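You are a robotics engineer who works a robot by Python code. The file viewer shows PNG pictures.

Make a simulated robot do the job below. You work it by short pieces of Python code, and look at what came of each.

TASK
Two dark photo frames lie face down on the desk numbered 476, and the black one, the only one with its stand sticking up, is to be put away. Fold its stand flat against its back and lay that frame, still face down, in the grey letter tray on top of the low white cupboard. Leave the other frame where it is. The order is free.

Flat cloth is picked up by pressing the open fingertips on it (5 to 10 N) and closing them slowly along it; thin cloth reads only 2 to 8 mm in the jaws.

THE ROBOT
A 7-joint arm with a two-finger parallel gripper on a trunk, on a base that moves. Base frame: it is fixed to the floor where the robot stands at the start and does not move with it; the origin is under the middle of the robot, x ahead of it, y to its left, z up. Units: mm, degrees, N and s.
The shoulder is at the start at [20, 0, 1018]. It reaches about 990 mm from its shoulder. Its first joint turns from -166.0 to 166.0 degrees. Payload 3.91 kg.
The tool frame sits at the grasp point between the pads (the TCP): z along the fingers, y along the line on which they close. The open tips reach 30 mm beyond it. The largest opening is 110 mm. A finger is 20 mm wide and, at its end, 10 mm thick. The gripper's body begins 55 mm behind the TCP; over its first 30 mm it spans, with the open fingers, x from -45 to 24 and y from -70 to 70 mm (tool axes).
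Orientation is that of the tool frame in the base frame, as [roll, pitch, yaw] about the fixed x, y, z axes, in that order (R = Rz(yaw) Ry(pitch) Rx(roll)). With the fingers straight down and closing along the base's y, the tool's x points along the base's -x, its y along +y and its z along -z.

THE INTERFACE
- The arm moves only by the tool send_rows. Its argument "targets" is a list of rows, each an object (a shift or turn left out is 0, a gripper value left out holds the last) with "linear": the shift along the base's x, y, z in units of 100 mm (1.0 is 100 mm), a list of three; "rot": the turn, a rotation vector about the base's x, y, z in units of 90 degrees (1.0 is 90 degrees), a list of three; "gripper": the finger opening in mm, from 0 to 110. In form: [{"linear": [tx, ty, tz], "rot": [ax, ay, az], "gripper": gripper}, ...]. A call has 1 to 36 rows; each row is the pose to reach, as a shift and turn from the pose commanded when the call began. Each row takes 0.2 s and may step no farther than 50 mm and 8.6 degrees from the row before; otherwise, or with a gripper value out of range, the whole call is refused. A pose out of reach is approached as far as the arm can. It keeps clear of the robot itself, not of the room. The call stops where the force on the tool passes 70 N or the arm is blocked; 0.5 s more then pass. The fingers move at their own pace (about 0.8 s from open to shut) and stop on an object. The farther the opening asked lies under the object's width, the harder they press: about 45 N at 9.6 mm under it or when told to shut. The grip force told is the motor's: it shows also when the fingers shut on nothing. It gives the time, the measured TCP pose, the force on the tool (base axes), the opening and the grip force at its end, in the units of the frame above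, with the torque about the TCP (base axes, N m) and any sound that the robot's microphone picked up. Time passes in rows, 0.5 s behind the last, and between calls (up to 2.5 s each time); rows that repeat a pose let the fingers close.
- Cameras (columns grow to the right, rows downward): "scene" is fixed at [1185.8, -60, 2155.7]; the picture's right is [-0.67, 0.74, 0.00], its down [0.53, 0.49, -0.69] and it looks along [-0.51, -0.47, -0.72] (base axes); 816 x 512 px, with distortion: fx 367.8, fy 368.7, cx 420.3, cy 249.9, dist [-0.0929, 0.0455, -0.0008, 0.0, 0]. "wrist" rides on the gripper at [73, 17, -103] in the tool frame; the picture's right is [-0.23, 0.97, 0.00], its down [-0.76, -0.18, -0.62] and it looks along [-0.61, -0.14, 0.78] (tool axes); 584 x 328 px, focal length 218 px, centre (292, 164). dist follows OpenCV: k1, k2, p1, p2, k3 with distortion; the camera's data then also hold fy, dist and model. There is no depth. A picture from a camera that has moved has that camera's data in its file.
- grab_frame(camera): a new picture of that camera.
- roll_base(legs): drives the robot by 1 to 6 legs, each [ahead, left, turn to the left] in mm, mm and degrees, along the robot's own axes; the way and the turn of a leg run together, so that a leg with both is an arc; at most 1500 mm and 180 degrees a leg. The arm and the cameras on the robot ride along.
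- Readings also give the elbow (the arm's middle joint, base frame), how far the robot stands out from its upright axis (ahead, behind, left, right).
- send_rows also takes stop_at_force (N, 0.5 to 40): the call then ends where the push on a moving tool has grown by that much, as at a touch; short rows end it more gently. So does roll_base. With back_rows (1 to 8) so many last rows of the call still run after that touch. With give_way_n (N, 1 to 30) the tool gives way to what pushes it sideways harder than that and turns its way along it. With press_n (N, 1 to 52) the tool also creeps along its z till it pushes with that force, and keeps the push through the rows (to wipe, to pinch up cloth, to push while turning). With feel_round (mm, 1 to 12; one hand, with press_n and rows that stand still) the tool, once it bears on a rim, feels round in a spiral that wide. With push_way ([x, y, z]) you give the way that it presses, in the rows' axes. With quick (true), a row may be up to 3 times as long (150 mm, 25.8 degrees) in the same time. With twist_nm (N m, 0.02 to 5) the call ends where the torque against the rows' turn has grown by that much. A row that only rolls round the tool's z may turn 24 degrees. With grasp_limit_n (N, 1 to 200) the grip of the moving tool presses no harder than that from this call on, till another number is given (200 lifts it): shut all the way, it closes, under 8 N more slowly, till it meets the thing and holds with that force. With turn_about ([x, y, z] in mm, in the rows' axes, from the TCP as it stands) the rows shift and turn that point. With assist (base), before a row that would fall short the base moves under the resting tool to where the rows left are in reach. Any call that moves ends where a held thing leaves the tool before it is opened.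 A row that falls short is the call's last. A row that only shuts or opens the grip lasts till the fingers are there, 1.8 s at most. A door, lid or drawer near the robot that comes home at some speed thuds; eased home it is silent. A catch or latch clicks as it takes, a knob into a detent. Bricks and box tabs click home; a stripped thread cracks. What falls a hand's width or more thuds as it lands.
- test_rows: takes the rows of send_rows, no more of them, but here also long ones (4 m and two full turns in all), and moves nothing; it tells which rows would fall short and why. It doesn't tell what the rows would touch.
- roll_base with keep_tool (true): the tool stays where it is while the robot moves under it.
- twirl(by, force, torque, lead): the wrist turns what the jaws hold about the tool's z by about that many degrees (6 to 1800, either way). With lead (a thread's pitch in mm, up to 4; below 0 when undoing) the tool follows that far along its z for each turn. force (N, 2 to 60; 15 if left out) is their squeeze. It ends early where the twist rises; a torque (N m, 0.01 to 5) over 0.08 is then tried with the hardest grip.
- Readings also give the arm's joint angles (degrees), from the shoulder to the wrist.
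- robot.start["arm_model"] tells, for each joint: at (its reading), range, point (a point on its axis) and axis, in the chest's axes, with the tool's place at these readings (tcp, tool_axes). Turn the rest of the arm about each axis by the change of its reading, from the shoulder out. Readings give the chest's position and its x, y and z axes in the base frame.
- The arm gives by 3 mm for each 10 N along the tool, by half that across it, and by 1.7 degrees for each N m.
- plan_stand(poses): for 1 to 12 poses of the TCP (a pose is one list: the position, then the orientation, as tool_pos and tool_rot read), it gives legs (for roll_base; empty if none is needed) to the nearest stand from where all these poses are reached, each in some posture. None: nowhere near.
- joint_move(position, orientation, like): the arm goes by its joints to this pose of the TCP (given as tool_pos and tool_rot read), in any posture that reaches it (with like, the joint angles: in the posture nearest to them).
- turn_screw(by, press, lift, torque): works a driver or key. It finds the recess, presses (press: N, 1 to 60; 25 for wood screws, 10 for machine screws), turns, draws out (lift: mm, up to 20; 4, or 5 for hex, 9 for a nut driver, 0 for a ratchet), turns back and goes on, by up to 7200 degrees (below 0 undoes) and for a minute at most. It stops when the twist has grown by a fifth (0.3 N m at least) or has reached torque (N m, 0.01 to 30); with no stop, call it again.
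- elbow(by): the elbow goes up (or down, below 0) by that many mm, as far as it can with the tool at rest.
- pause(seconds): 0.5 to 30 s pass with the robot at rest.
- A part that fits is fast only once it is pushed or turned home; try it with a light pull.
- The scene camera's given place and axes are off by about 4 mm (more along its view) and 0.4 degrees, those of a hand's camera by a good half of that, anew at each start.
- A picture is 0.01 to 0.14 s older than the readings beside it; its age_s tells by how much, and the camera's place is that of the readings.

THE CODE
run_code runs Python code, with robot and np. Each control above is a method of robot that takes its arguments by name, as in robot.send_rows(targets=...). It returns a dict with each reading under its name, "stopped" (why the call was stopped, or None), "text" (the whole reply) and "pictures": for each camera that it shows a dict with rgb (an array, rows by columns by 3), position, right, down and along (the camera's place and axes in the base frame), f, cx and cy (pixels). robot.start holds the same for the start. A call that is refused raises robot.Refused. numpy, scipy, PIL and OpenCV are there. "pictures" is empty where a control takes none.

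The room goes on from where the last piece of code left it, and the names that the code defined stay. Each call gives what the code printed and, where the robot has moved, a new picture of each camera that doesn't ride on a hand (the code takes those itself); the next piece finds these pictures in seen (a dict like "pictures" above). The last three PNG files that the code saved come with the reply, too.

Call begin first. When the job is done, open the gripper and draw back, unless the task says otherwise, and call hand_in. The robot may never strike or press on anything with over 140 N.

Request:
begin()

```text
The code runs in /workdir/runs/start0.
time: 0.0
tool_pos: [274.2, -336.1, 1052.7]
tool_rot: [180.0, 0.1, -180.0]
wrist_force: [0.3, 0.2, 0.3]
torque: [0.02, 0.07, -0.06]
gripper_width: 110.1
finger_force: 0.0
joint angles: [41.8, 0.7, -11.4, 115.2, 0.2, 64.1, -53.2]
elbow: [48.2, -33.9, 1397.8]
robot x, y, heading: [1.5, 2.8, 0.1]
stands out: [331.0, 330.0, 373.0, 407.0]
chest position: [-1.1, -0.5, 1017.3]
chest axes: [[1.0, 0.0, 0.0], [0.0, 1.0, 0.0], [0.0, 0.0, 1.0]]
at 0 s; pictures: scene
```

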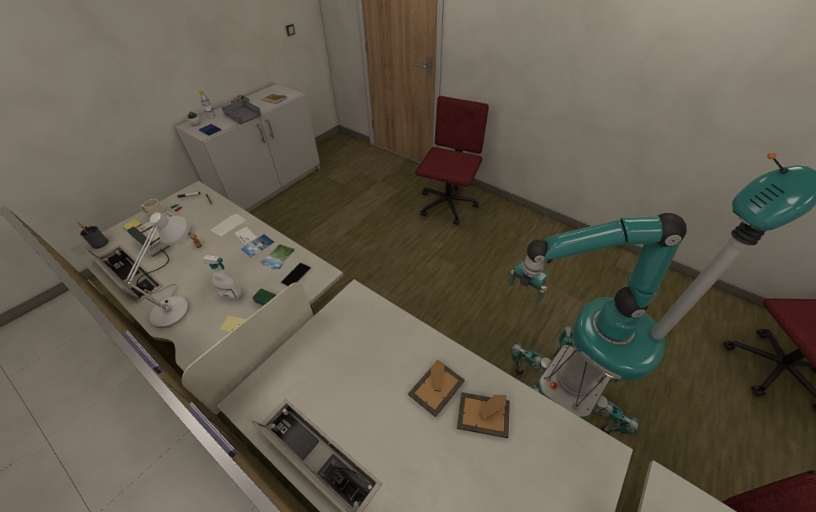

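```python
from PIL import Image
import cv2
print(robot.start.keys())
print(robot.start['arm_model'])
p=robot.start['pictures']['scene']
print({k:v for k,v in p.items() if k!='rgb'})
im=Image.fromarray(p['rgb'])
im.crop((380,330,560,460)).resize((1260,910),Image.LANCZOS).save('a.png')
im.crop((160,60,340,220)).resize((1080,960),Image.LANCZOS).save('b.png')
r=robot.grab_frame(camera='wrist')
print(r.keys()); print(r['text'])
w=r['pictures']['wrist']
print({k:v for k,v in w.items() if k!='rgb'})
Image.fromarray(w['rgb']).resize((1168,656),Image.LANCZOS).save('c.png')
```

```text
dict_keys(['stopped', 'text', 'time', 'tool_pos', 'tool_rot', 'wrist_force', 'torque', 'gripper_width', 'finger_force', 'joint angles', 'elbow', 'robot x, y, heading', 'stands out', 'chest position', 'chest axes', 'pictures', 'arm_model'])
{'at': [41.78, 0.74, -11.36, 115.19, 0.16, 64.08, -53.22], 'range': [[-164.0, 164.0], [-84.0, 118.0], [-147.0, 147.0], [2.0, 147.0], [-164.0, 164.0], [-115.0, 115.0], [-172.0, 172.0]], 'point': [[20.0, 0.0, -173.1], [20.0, 0.0, 0.0], [21.1, -1.0, 114.0], [47.4, -34.9, 379.3], [126.8, -140.9, 358.9], [273.3, -336.9, 240.0], [273.3, -336.9, 170.0]], 'axis': [[0.0, 0.0, -1.0], [0.6663, 0.7457, 0.0], [0.0097, -0.0086, 0.9999], [0.8002, 0.5997, -0.0026], [0.5385, -0.7204, -0.4371], [0.8009, 0.5988, -0.0001], [0.0, -0.0001, -1.0]], 'slides': [False, False, False, False, False, False, False], 'tcp': [273.3, -337.0, 35.0], 'tool_axes': [[-1.0, 0.0, 0.0], [0.0, 1.0, -0.0001], [0.0, -0.0001, -1.0]]}
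{'position': array([1185.8,  -60. , 2155.7]), 'right': array([-0.6748,  0.738 ,  0.    ]), 'down': array([ 0.5333,  0.4876, -0.6912]), 'along': array([-0.5101, -0.4664, -0.7226]), 'f': 367.8, 'cx': 420.3, 'cy': 249.9, 'fy': 368.7, 'dist': array([-0.0929,  0.0455, -0.0008,  0.    ,  0.    ]), 'model': 'radial', 'age_s': 0.06}
dict_keys(['stopped', 'text', 'taken', 'pictures'])
taken
{'position': array([ 202. , -319.8, 1154.8]), 'right': array([ 2.274e-01,  9.738e-01, -4.000e-04]), 'down': array([ 0.7621, -0.1777,  0.6226]), 'along': array([ 0.6063, -0.1419, -0.7826]), 'f': 217.8, 'cx': 292.0, 'cy': 164.0, 'age_s': 0.047}
at 0 s; pictures: a.png, b.png, c.png
```

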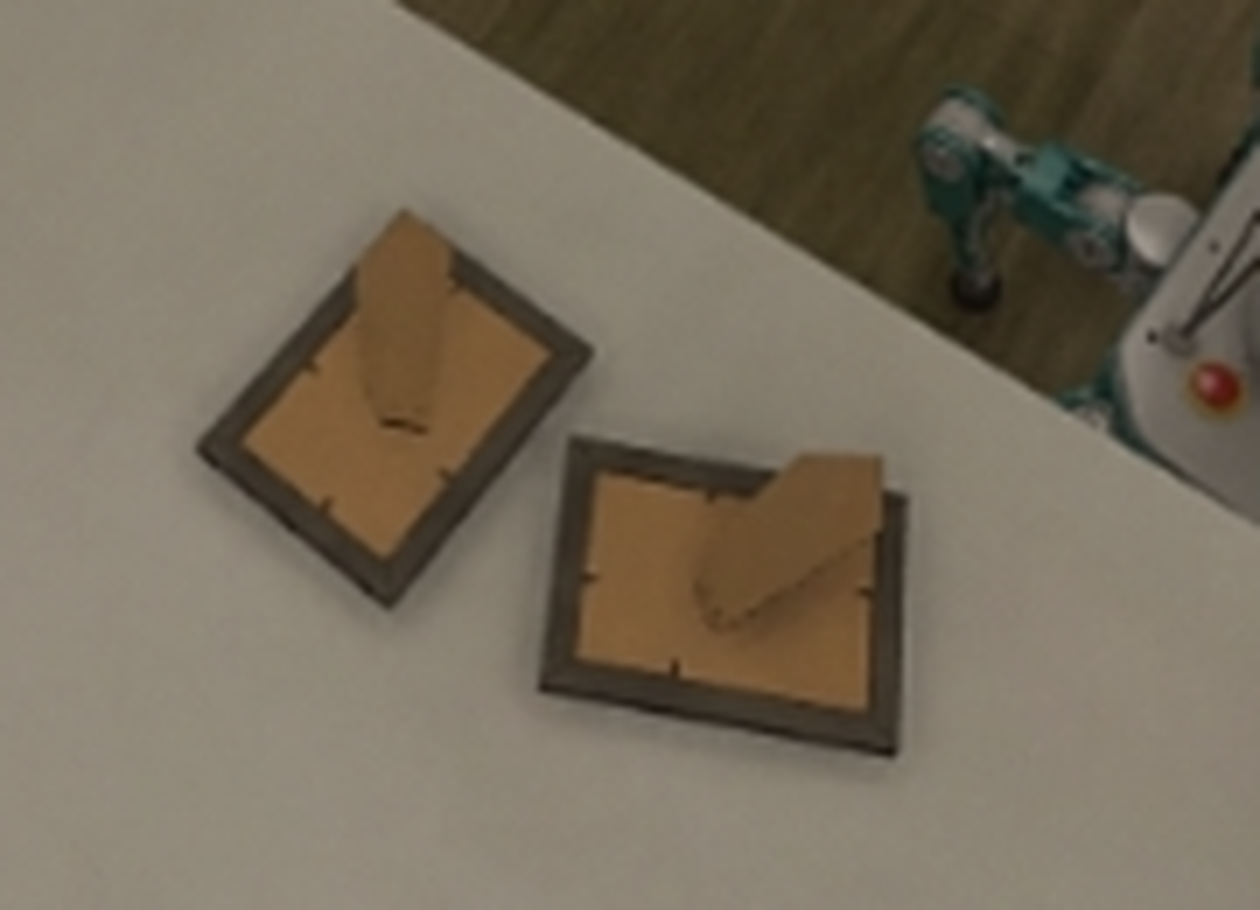

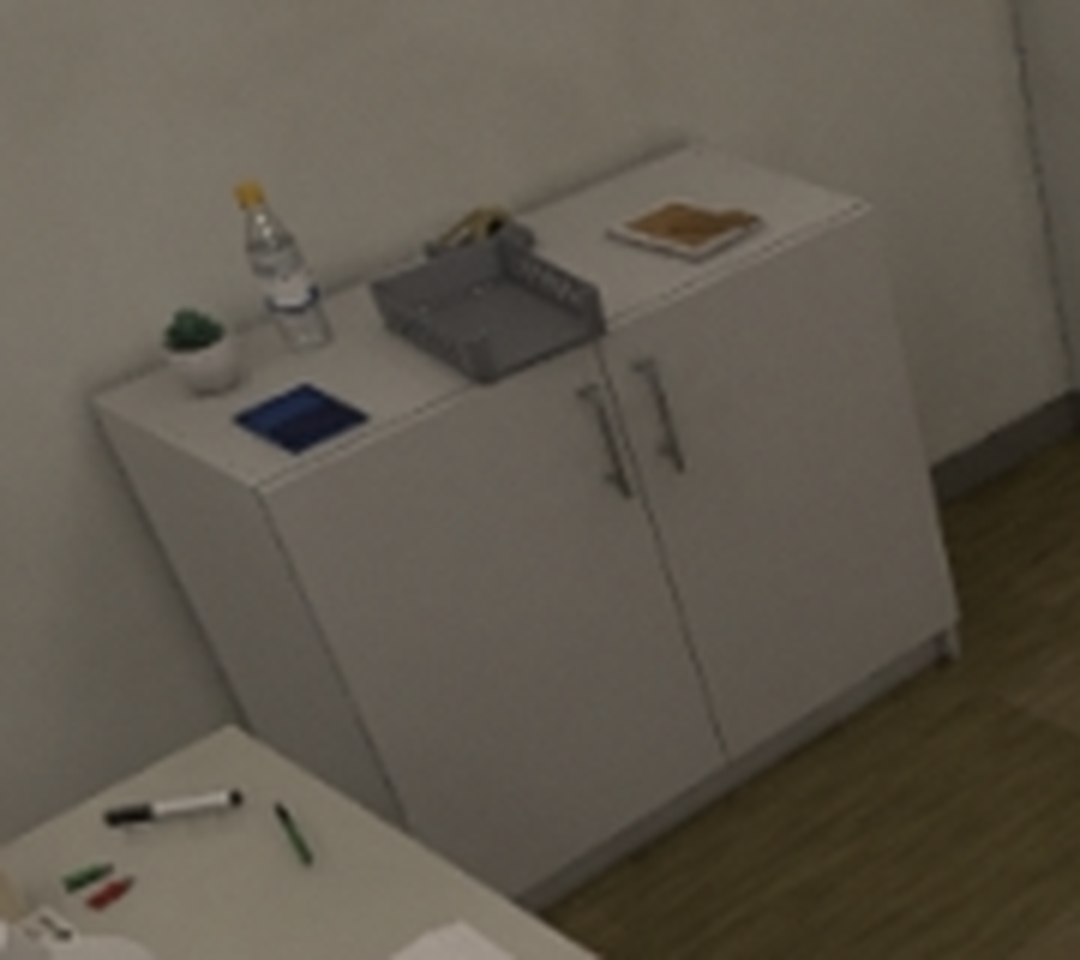

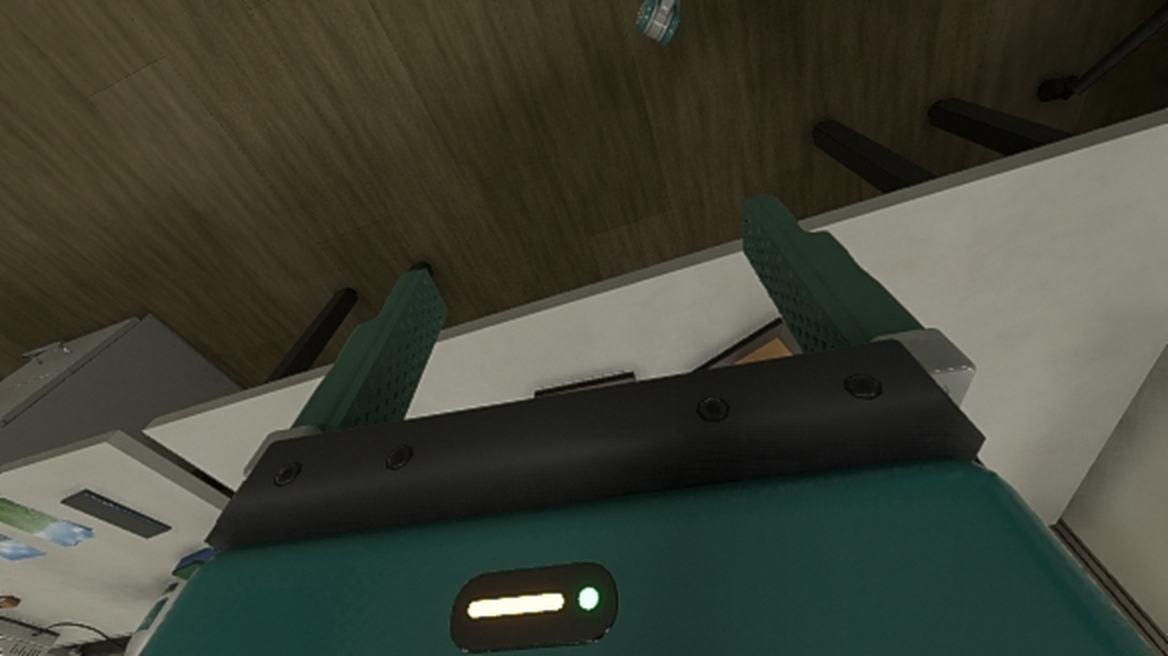

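```python
from scipy.spatial.transform import Rotation as Rot
np.set_printoptions(precision=1,suppress=True)
def ray(p,u,v):
    f=p['f']; fy=p.get('fy',f)
    if 'dist' in p and p['dist'] is not None:
        K=np.array([[f,0,p['cx']],[0,fy,p['cy']],[0,0,1.]])
        x,y=cv2.undistortPoints(np.array([[[u,v]]],float),K,np.array(p['dist'],float))[0,0]
    else:
        x,y=(u-p['cx'])/f,(v-p['cy'])/fy
    d=np.array(p['along'])+x*np.array(p['right'])+y*np.array(p['down'])
    return np.array(p['position'],float),d/np.linalg.norm(d)
def onz(p,u,v,z):
    o,d=ray(p,u,v); return o+d*(z-o[2])/d[2]
def proj(p,P):
    P=np.atleast_2d(np.array(P,float))-np.array(p['position'])
    c=np.stack([P@np.array(p['right']),P@np.array(p['down']),P@np.array(p['along'])],1)
    f=p['f']; fy=p.get('fy',f)
    K=np.array([[f,0,p['cx']],[0,fy,p['cy']],[0,0,1.]])
    d=np.array(p['dist'],float) if 'dist' in p else np.zeros(5)
    return cv2.projectPoints(c,np.zeros(3),np.zeros(3),K,d)[0][:,0]
def tri(obs):
    A=np.zeros((3,3));b=np.zeros(3);L=[]
    for p,u,v in obs:
        o,d=ray(p,u,v);M=np.eye(3)-np.outer(d,d);A+=M;b+=M@o;L.append((o,M))
    X=np.linalg.solve(A,b)
    return X,[round(float(np.linalg.norm(M@(X-o))),1) for o,M in L]
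S0=robot.start['pictures']['scene']
for z in (720,750):
    print(z)
    for n,(u,v) in dict(deskcornerA=(353,280),deskB=(633,449),deskC=(220,405),L1=(380+197/7,330+448/7),L2=(380+390/7,330+608/7),L3=(380+595/7,330+350/7),
        R1=(380+572/7,330+436/7),R2=(380+540/7,330+690/7),R3=(380+897/7,330+755/7),R4=(380+907/7,330+495/7),d2a=(342,273),d2b=(198,181)).items():
        print(n,onz(S0,u,v,z))
for n,(u,v) in dict(cupbase1=(160+955/6,60+660/6),cupbase2=(160+520/6,60+915/6),chair=(450,203),chair2=(785,362),wall1=(338,131),wall2=(600,240)).items(): print(n,onz(S0,u,v,0))
for z in (750,800,850,900):
    print(z,[onz(S0,160+u/6,60+v/6,z) for u,v in [(870,205),(260,490),(95,400),(695,143),(490,320)]])
```

```text
720
deskcornerA [  554.9 -1095.4   720. ]
deskB [390.4 269.1 720. ]
deskC [1331.8 -999.4  720. ]
L1 [ 788.3 -488.9  720. ]
L2 [ 782.3 -349.2  720. ]
L3 [ 590.  -357.8  720. ]
R1 [ 639.5 -335.7  720. ]
R2 [ 761.3 -261.2  720. ]
R3 [661.5 -99.3 720. ]
R4 [ 540.5 -173.6  720. ]
d2a [  563.3 -1172.2   720. ]
d2b [  718.6 -2545.4   720. ]
750
deskcornerA [  568.1 -1073.7   750. ]
deskB [407.  262.2 750. ]
deskC [1328.8 -979.7  750. ]
L1 [ 796.6 -479.9  750. ]
L2 [ 790.7 -343.1  750. ]
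L3 [ 602.4 -351.6  750. ]
R1 [ 650.9 -330.   750. ]
R2 [ 770.2 -257.   750. ]
R3 [672.4 -98.5 750. ]
R4 [ 554.  -171.2  750. ]
d2a [  576.3 -1149.    750. ]
d2b [  728.3 -2493.5   750. ]
cupbase1 [ -471.9 -2996.6     0. ]
cupbase2 [  390.6 -2947.1     0. ]
chair [ -963.5 -1652.8     0. ]
chair2 [-1192.9   984.4     0. ]
wall1 [-1119.4 -3500.5     0. ]
wall2 [-1451.8  -401.9     0. ]
750 [array([ -550.9, -3088. ,   750. ]), array([  473., -2976.,   750.]), array([  519.8, -3398. ,   750. ]), array([ -505.5, -3518.1,   750. ]), array([   35.2, -3187. ,   750. ])]
800 [array([ -489.1, -2980.3,   800. ]), array([  498.3, -2872.3,   800. ]), array([  543.4, -3279.3,   800. ]), array([ -445.4, -3395.1,   800. ]), array([   76.1, -3075.7,   800. ])]
850 [array([ -427.4, -2872.6,   850. ]), array([  523.7, -2768.6,   850. ]), array([  567.1, -3160.5,   850. ]), array([ -385.2, -3272.1,   850. ]), array([  117. , -2964.5,   850. ])]
900 [array([ -365.6, -2764.9,   900. ]), array([  549. , -2664.8,   900. ]), array([  590.8, -3041.8,   900. ]), array([ -325.1, -3149.1,   900. ]), array([  158. , -2853.3,   900. ])]
at 0 s; pictures: none, as the robot has not moved
```

```python
last=robot.start
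def Rm(rpy): return Rot.from_euler('xyz',rpy,degrees=True)
def show(r):
    ks=['stopped','time','tool_pos','tool_rot','wrist_force','torque','gripper_width','finger_force','joint angles','robot x, y, heading']
    print({k:r.get(k) for k in ks})
    for l in r['text'].split('\n'):
        if not any(l.startswith(k) for k in ks+['elbow','stands out','chest']): print('  |',l)
def upd(r):
    global last
    if 'tool_pos' in r: last=r
    return r
def cur(): return np.array(last['tool_pos'],float),Rm(last['tool_rot'])
def mkrows(pos=None,R=None,grip=None,step=40,astep=7,hold=0):
    p0,R0=cur()
    dp=np.zeros(3) if pos is None else np.array(pos,float)-p0
    rv=np.zeros(3) if R is None else (R*R0.inv()).as_rotvec(degrees=True)
    n=int(max(1,np.ceil(np.linalg.norm(dp)/step),np.ceil(np.linalg.norm(rv)/astep)))
    rows=[]
    for i in list(range(1,n+1))+[n]*hold:
        row={'linear':(dp*i/n/100).tolist(),'rot':(rv*i/n/90).tolist()}
        if grip is not None: row['gripper']=grip
        rows.append(row)
    return rows
def move(pos=None,R=None,grip=None,step=40,astep=7,hold=0,quiet=False,**kw):
    rows=mkrows(pos,R,grip,step,astep,hold)
    assert len(rows)<=36,len(rows)
    r=upd(robot.send_rows(targets=rows,**kw))
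    if not quiet: show(r)
    return r
def test(pos=None,R=None):
    print(robot.test_rows(targets=mkrows(pos,R))['text'])
def Rdown(yaw=0,tilt=0):
    # yaw 0: tool x along -x.  tilt>0: fingers point away from the camera side (forward)
    return Rot.from_euler('z',yaw,degrees=True)*Rot.from_euler('y',-tilt,degrees=True)*Rm([180,0,180])
W={}
def snap(name,scale=2,save=True):
    w=robot.grab_frame(camera='wrist')['pictures']['wrist'];W[name]=w
    if save: Image.fromarray(w['rgb']).resize((584*scale,328*scale),Image.LANCZOS).save(name+'.png')
    return w
def crop(p,box,s,name,gain=1.0):
    a=np.clip(p['rgb'].astype(float)*gain,0,255).astype(np.uint8)
    im=Image.fromarray(a).crop(box);im.resize((im.width*s,im.height*s),Image.BICUBIC).save(name+'.png')
print(Rdown(0,20).as_matrix().round(2).tolist())
r=move([600,-290,1000],Rdown(0,0))
snap('w1')
```

```text
[[-0.94, 0.0, 0.34], [0.0, 1.0, 0.0], [-0.34, 0.0, -0.94]]
{'stopped': None, 'time': 3.0, 'tool_pos': [603.8, -293.1, 1004.2], 'tool_rot': [180.0, 0.1, -180.0], 'wrist_force': [0.1, -0.5, 0.0], 'torque': [0.02, -0.03, 0.04], 'gripper_width': 110.1, 'finger_force': 0.1, 'joint angles': [25.0, 37.1, -2.7, 71.2, 1.7, 71.7, -27.7], 'robot x, y, heading': [1.5, 2.8, 0.1]}
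  | joints allow a turn about the tool's z of: [220.0, -160.0]
at 3 s; pictures: scene, w1.png
```

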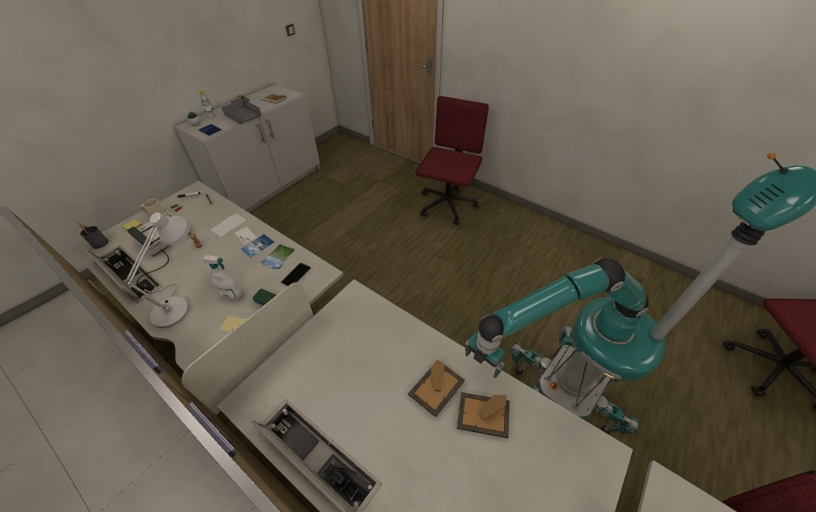

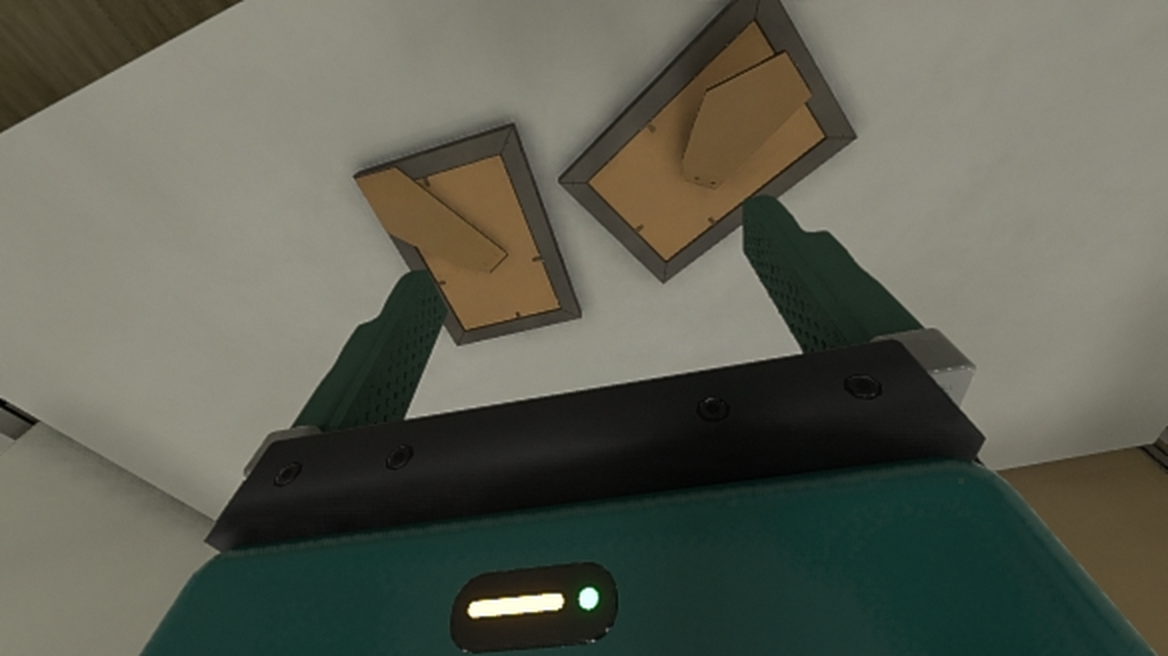

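```python
r=move([600,-170,930],Rdown(0,0))
snap('w2',3)
r=move([600,-400,930],Rdown(0,0))
snap('w3',3)
```

```text
{'stopped': None, 'time': 4.9, 'tool_pos': [599.1, -167.2, 926.1], 'tool_rot': [180.0, 0.1, -180.0], 'wrist_force': [0.7, 0.1, 0.1], 'torque': [0.01, -0.01, -0.01], 'gripper_width': 110.1, 'finger_force': 0.0, 'joint angles': [15.2, 33.5, -1.3, 88.8, 0.8, 57.7, -16.7], 'robot x, y, heading': [1.5, 2.8, 0.1]}
  | joints allow a turn about the tool's z of: [220.0, -190.0]
{'stopped': None, 'time': 6.6, 'tool_pos': [597.7, -401.2, 931.0], 'tool_rot': [179.9, 0.1, -179.9], 'wrist_force': [0.0, -0.9, 0.7], 'torque': [-0.02, 0.0, 0.03], 'gripper_width': 110.1, 'finger_force': 0.1, 'joint angles': [33.3, 49.3, -2.9, 60.6, 2.5, 70.2, -36.1], 'robot x, y, heading': [1.5, 2.9, 0.1]}
  | joints allow a turn about the tool's z of: [230.0, -150.0]
at 7 s; pictures: scene, w2.png, w3.png
```

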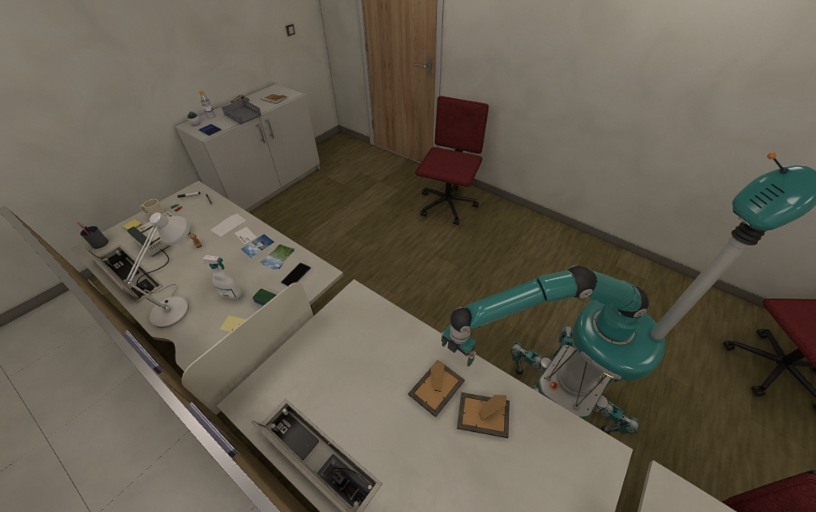

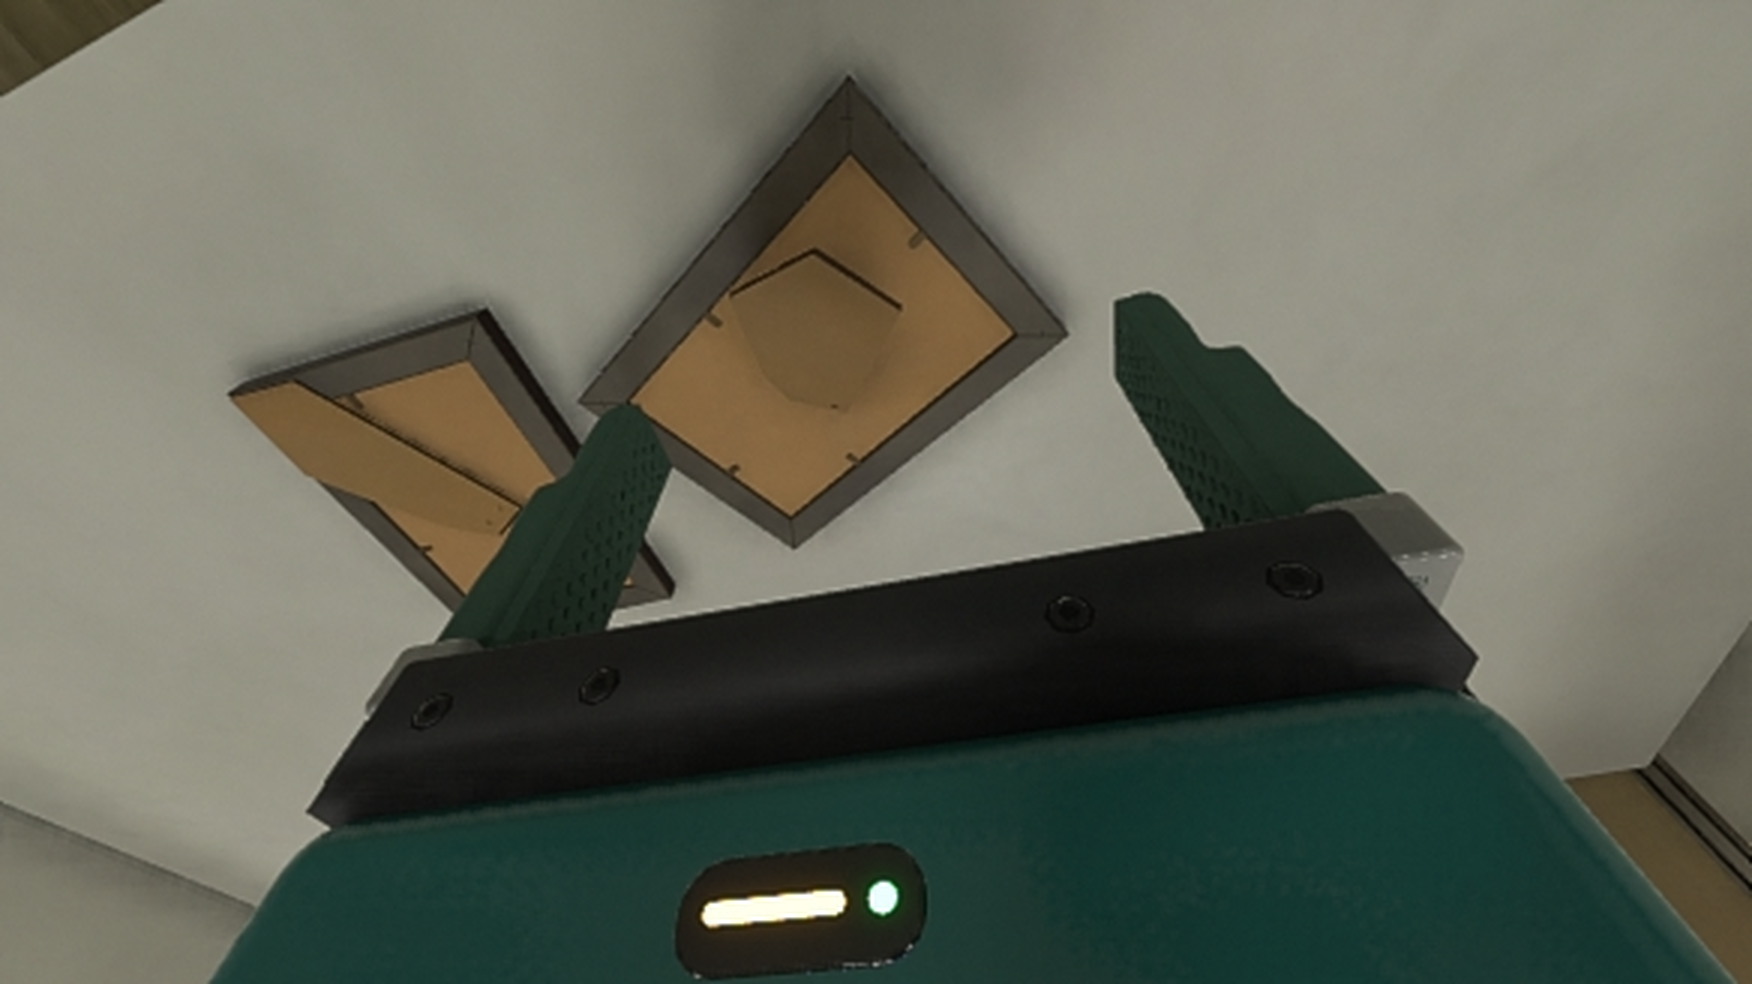

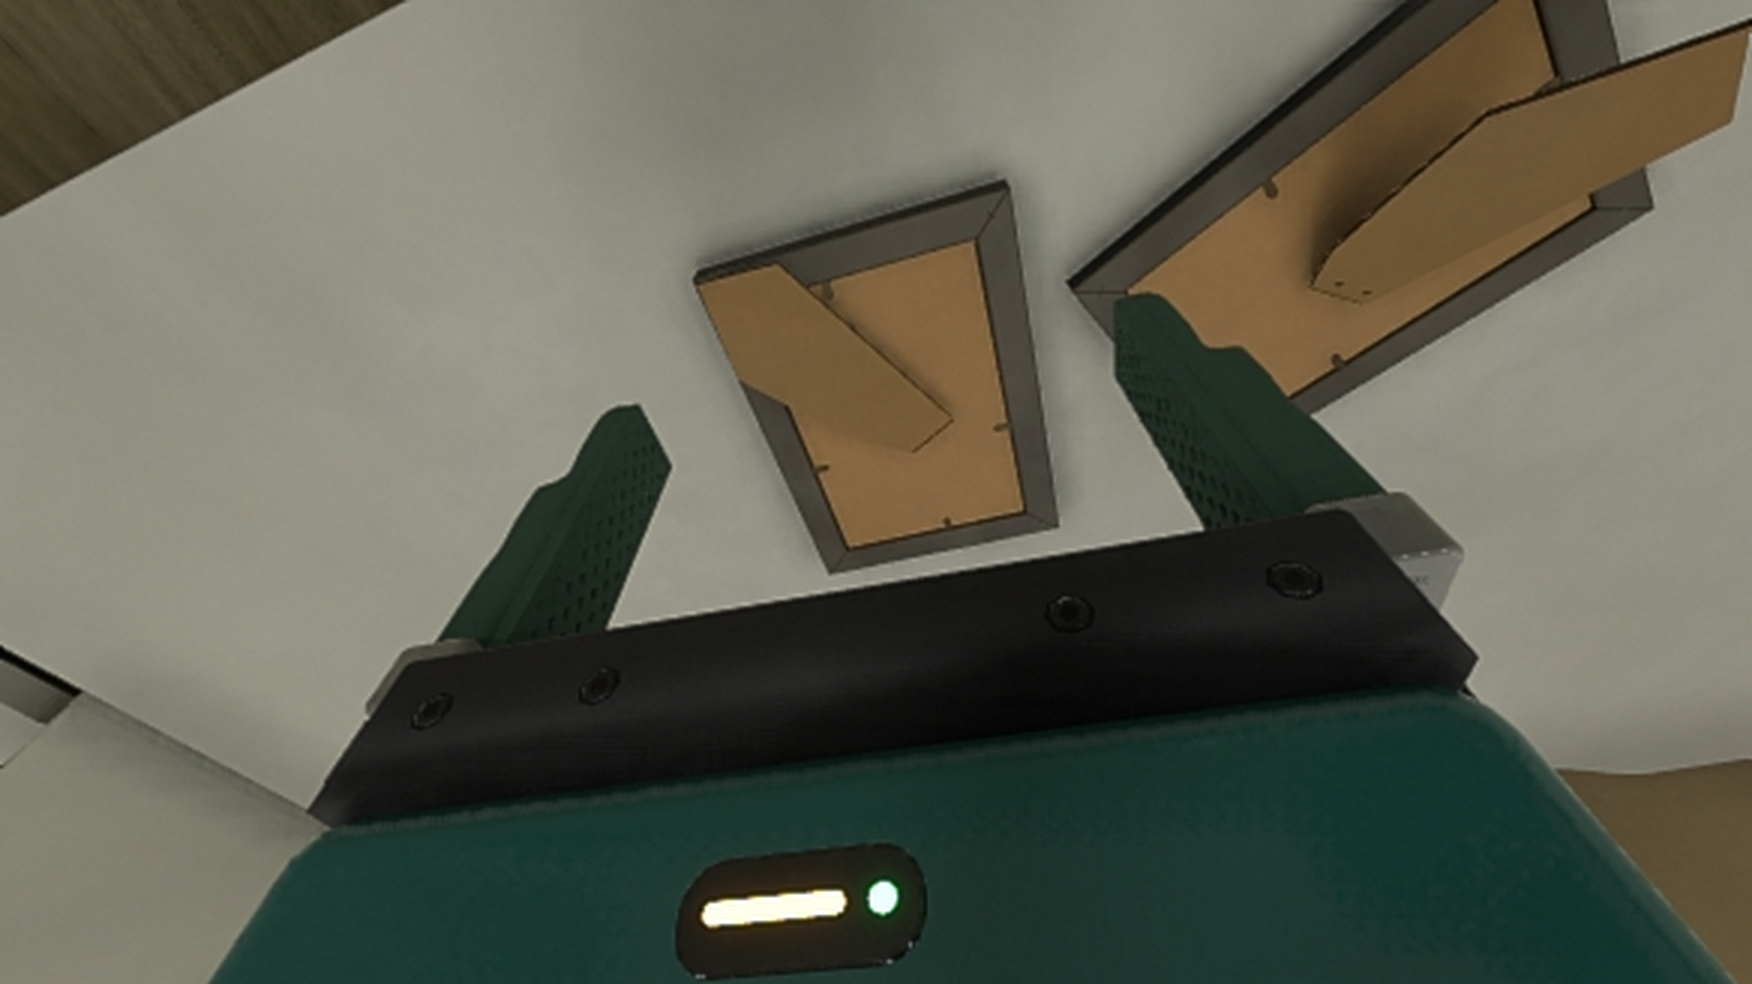

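```python
w1,w2,w3=W['w1'],W['w2'],W['w3']
def o(w,U,V,s): return (w,U/s,V/s)
pts={
'A(-y,near)':[o(w1,559,181,2),o(w2,579,402,3),o(w3,1069,287,3)],
'B(far)':[o(w1,664,283,2),o(w2,795,549,3)],
'C(+y)':[o(w1,857,138,2),o(w2,1068,335,3),o(w3,1653,208,3)],
'Ain':[o(w1,589,183,2),o(w3,1127,293,3)],
'Cin':[o(w1,825,138,2),o(w2,1016,336,3),o(w3,1594,208,3)],
'Din':[o(w1,755,20,2),o(w2,850,154,3)],
'tip':[o(w1,785,52,2),o(w2,815,254,3),o(w3,1748,27,3)],
's1':[o(w1,707,91,2),o(w2,732,296,3),o(w3,1487,116,3)],
's2':[o(w1,812,96,2),o(w2,901,309,3),o(w3,1732,121,3)],
'h1':[o(w1,684,178,2),o(w3,1311,287,3)],
'h2':[o(w1,716,190,2),o(w2,845,412,3),o(w3,1362,304,3)],
'L1':[o(w1,355,177,2),o(w2,231,396,3),o(w3,696,282,3)],
'L2':[o(w1,514,126,2),o(w2,478,316,3),o(w3,1005,186,3)],
'L3':[o(w1,581,317,2),o(w3,1058,526,3)],
'L4':[o(w1,458,345,2),o(w3,831,574,3)],
}
T={}
for k,v in pts.items():
    T[k],e=tri(v);print(k,T[k],e)
```

```text
A(-y,near) [ 649.8 -325.4  757.2] [0.5, 1.5, 1.9]
B(far) [ 766.4 -254.   758.2] [0.5, 0.5]
C(+y) [669.  -95.9 757.4] [1.2, 0.6, 1.6]
Ain [ 656.3 -301.7  758.2] [0.6, 0.6]
Cin [ 663.9 -118.8  757. ] [1.3, 1.1, 1.7]
Din [ 577.  -172.2  756.1] [0.2, 0.2]
tip [ 583.2 -181.9  841.2] [0.7, 0.6, 1.0]
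s1 [ 598.  -217.1  816.1] [0.4, 0.5, 0.9]
s2 [ 610.2 -161.9  829.9] [1.3, 0.2, 1.2]
h1 [ 667.7 -227.9  764.2] [0.2, 0.2]
h2 [ 684.1 -202.5  760. ] [1.2, 0.1, 1.2]
L1 [ 608.7 -480.4  761.8] [0.2, 0.6, 0.6]
L2 [ 602.1 -347.9  755.7] [1.0, 0.4, 0.9]
L3 [ 784.3 -338.8  760.5] [0.9, 0.9]
L4 [ 789.2 -471.   763.2] [0.4, 0.4]
at 7 s; pictures: none, as the robot has not moved
```

```python
r=move([700,-350,1150],Rdown(0,65))
w=snap('w4',save=False)
Image.fromarray(w['rgb'][::-1,::-1]).resize((1752,984),Image.LANCZOS).save('w4.png')
```

```text
{'stopped': None, 'time': 9.1, 'tool_pos': [696.7, -351.0, 1148.7], 'tool_rot': [179.7, 64.5, 179.8], 'wrist_force': [1.4, -0.6, -0.2], 'torque': [0.02, 0.01, 0.0], 'gripper_width': 110.1, 'finger_force': 0.1, 'joint angles': [59.6, 32.0, 35.1, 81.6, 47.5, 22.6, -74.6], 'robot x, y, heading': [1.5, 2.8, 0.1]}
  | joints allow a turn about the tool's z of: [260.0, -170.0]
at 9 s; pictures: scene, w4.png
```

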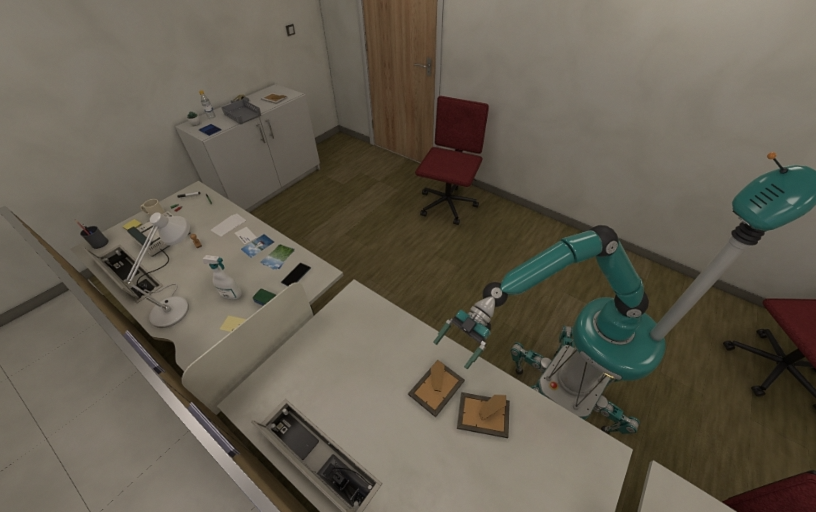

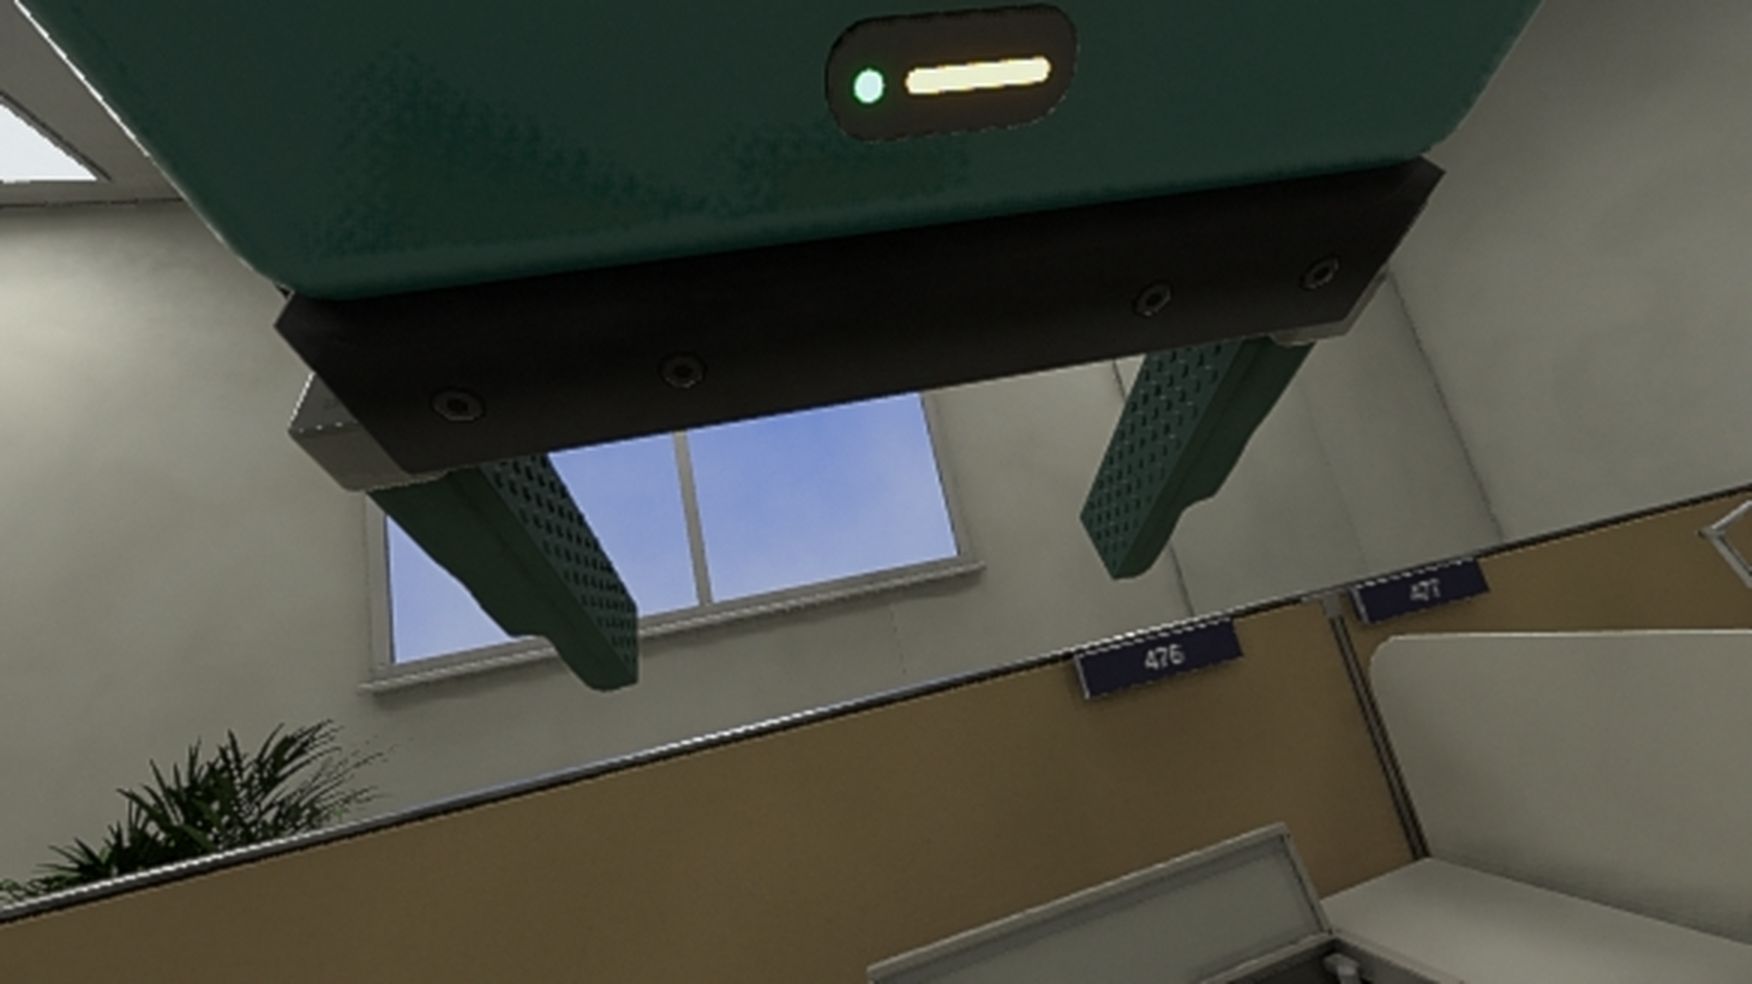

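```python
r=move([420,-100,1150],Rdown(0,0))
print(r['stands out'])
r=upd(robot.roll_base(legs=[[-150,0,0],[0,0,-84]]));show(r);print(r['stands out'])
```

```text
{'stopped': None, 'time': 11.5, 'tool_pos': [423.6, -99.6, 1150.0], 'tool_rot': [-179.9, 0.3, 179.7], 'wrist_force': [0.5, -0.2, 0.4], 'torque': [0.01, -0.03, 0.02], 'gripper_width': 110.1, 'finger_force': 0.0, 'joint angles': [33.8, -4.1, 19.1, 105.8, 1.3, 77.8, -14.8], 'robot x, y, heading': [1.5, 2.7, 0.1]}
  | joints allow a turn about the tool's z of: [190.0, -150.0]
[470.0, 330.0, 373.0, 373.0]
{'stopped': None, 'time': 23.4, 'tool_pos': [-218.0, -429.7, 1148.6], 'tool_rot': [-180.0, 0.3, 94.6], 'wrist_force': [0.0, -0.3, 0.1], 'torque': [0.03, -0.01, -0.01], 'gripper_width': 110.1, 'finger_force': 0.1, 'joint angles': [33.8, -3.9, 19.0, 105.7, 1.3, 77.9, -14.8], 'robot x, y, heading': [-154.8, 1.0, -85.2]}
[470.0, 330.0, 371.0, 373.0]
at 23 s; pictures: scene
```

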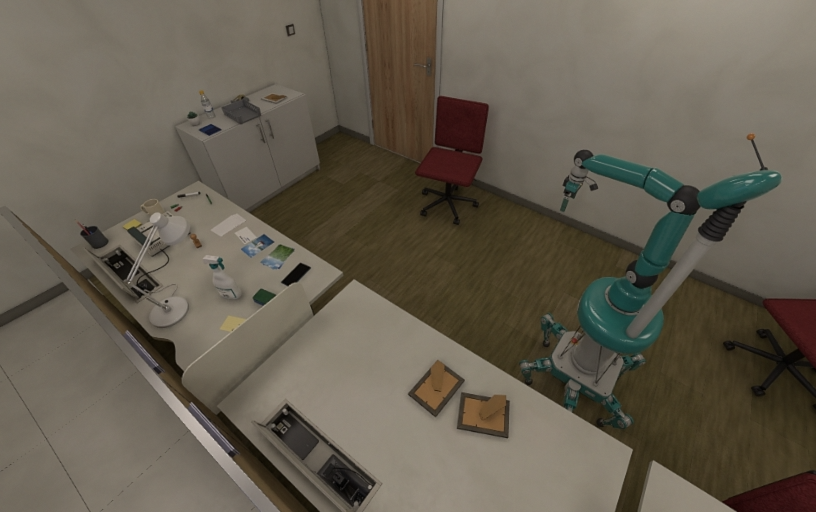

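```python
def leg_to(x,y,h=None):
    X,Y,H=last['robot x, y, heading'];a=np.radians(H)
    d=np.array([x-X,y-Y]);return [float(d@[np.cos(a),np.sin(a)]),float(d@[-np.sin(a),np.cos(a)]),0]
l=leg_to(40,-2330);print(l)
r=upd(robot.roll_base(legs=[[l[0]/2,l[1]/2,0]]*2));show(r)
```

```text
[2339.1252987917296, -0.9362438258238195, 0]
{'stopped': None, 'time': 53.4, 'tool_pos': [-52.4, -2767.6, 1149.3], 'tool_rot': [-179.9, 0.1, 94.8], 'wrist_force': [-0.6, -0.2, -0.1], 'torque': [0.04, 0.03, 0.0], 'gripper_width': 110.1, 'finger_force': 0.1, 'joint angles': [33.8, -4.0, 19.0, 105.7, 1.3, 77.9, -14.8], 'robot x, y, heading': [6.9, -2337.6, -84.8]}
at 53 s; pictures: scene
```

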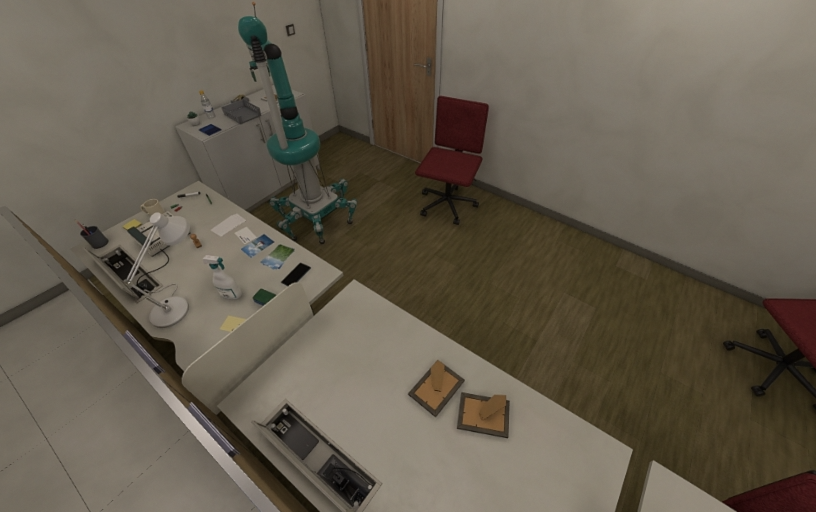

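```python
r=move([80,-2960,1130],Rdown(-84,0))
def snapr(name,scale=3):
    w=snap(name,scale);return w
snapr('t1')
```

```text
{'stopped': None, 'time': 55.0, 'tool_pos': [79.2, -2957.6, 1129.9], 'tool_rot': [180.0, 0.1, 95.8], 'wrist_force': [-0.2, 0.0, 0.4], 'torque': [-0.03, 0.01, 0.02], 'gripper_width': 110.1, 'finger_force': 0.1, 'joint angles': [14.7, 28.1, 24.8, 69.8, -11.4, 84.3, 8.0], 'robot x, y, heading': [6.8, -2337.2, -84.8]}
  | joints allow a turn about the tool's z of: [170.0, -200.0]
at 55 s; pictures: scene, t1.png
```

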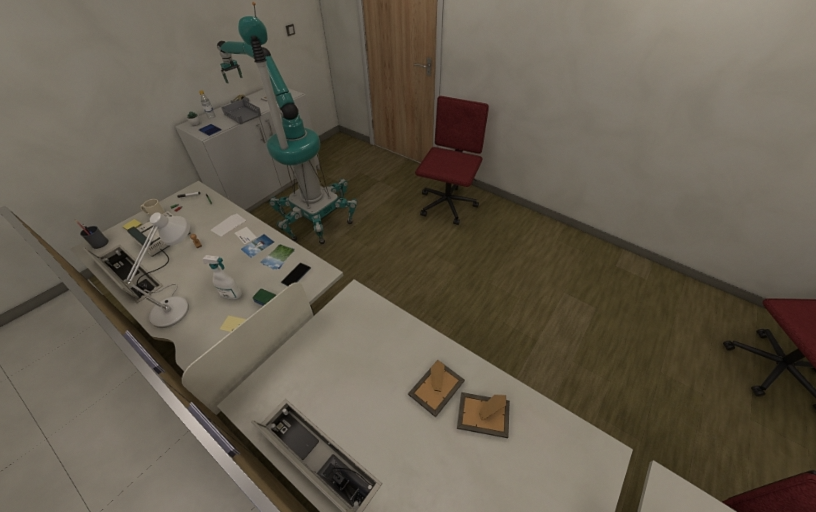

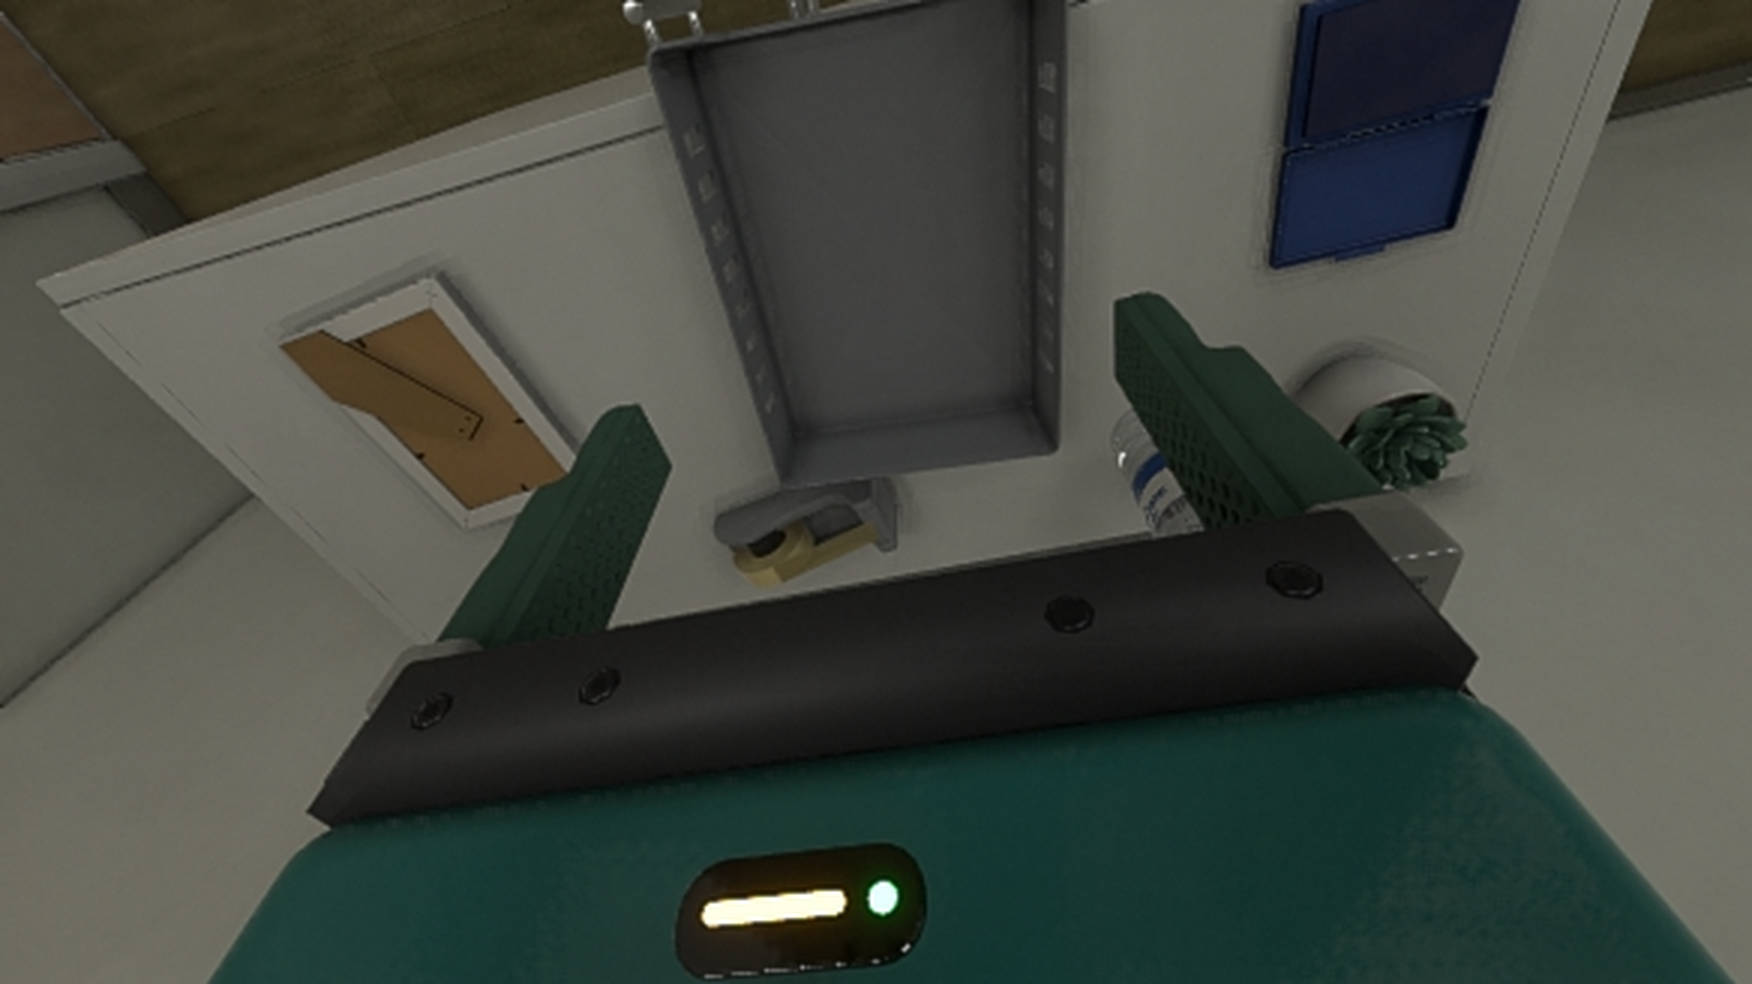

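```python
r=move([0,-2880,1060],Rdown(-84,0))
snapr('t2')
r=move([170,-2860,1060],Rdown(-84,0))
snapr('t3')
```

```text
{'stopped': None, 'time': 56.1, 'tool_pos': [0.6, -2884.2, 1061.3], 'tool_rot': [179.9, 0.2, 96.4], 'wrist_force': [1.0, 0.8, 0.2], 'torque': [0.0, 0.01, -0.02], 'gripper_width': 110.1, 'finger_force': 0.1, 'joint angles': [25.3, 16.6, 23.0, 95.5, -6.7, 69.1, -1.9], 'robot x, y, heading': [6.9, -2337.3, -84.8]}
  | joints allow a turn about the tool's z of: [180.0, -210.0]
{'stopped': None, 'time': 57.6, 'tool_pos': [169.0, -2853.9, 1060.0], 'tool_rot': [-179.5, -0.2, 95.8], 'wrist_force': [-0.7, 0.0, -0.2], 'torque': [0.02, 0.03, 0.01], 'gripper_width': 110.1, 'finger_force': 0.0, 'joint angles': [12.2, 16.9, 30.0, 96.4, -9.3, 69.4, 19.4], 'robot x, y, heading': [6.8, -2337.3, -84.8]}
  | joints allow a turn about the tool's z of: [160.0, -230.0]
at 58 s; pictures: scene, t2.png, t3.png
```

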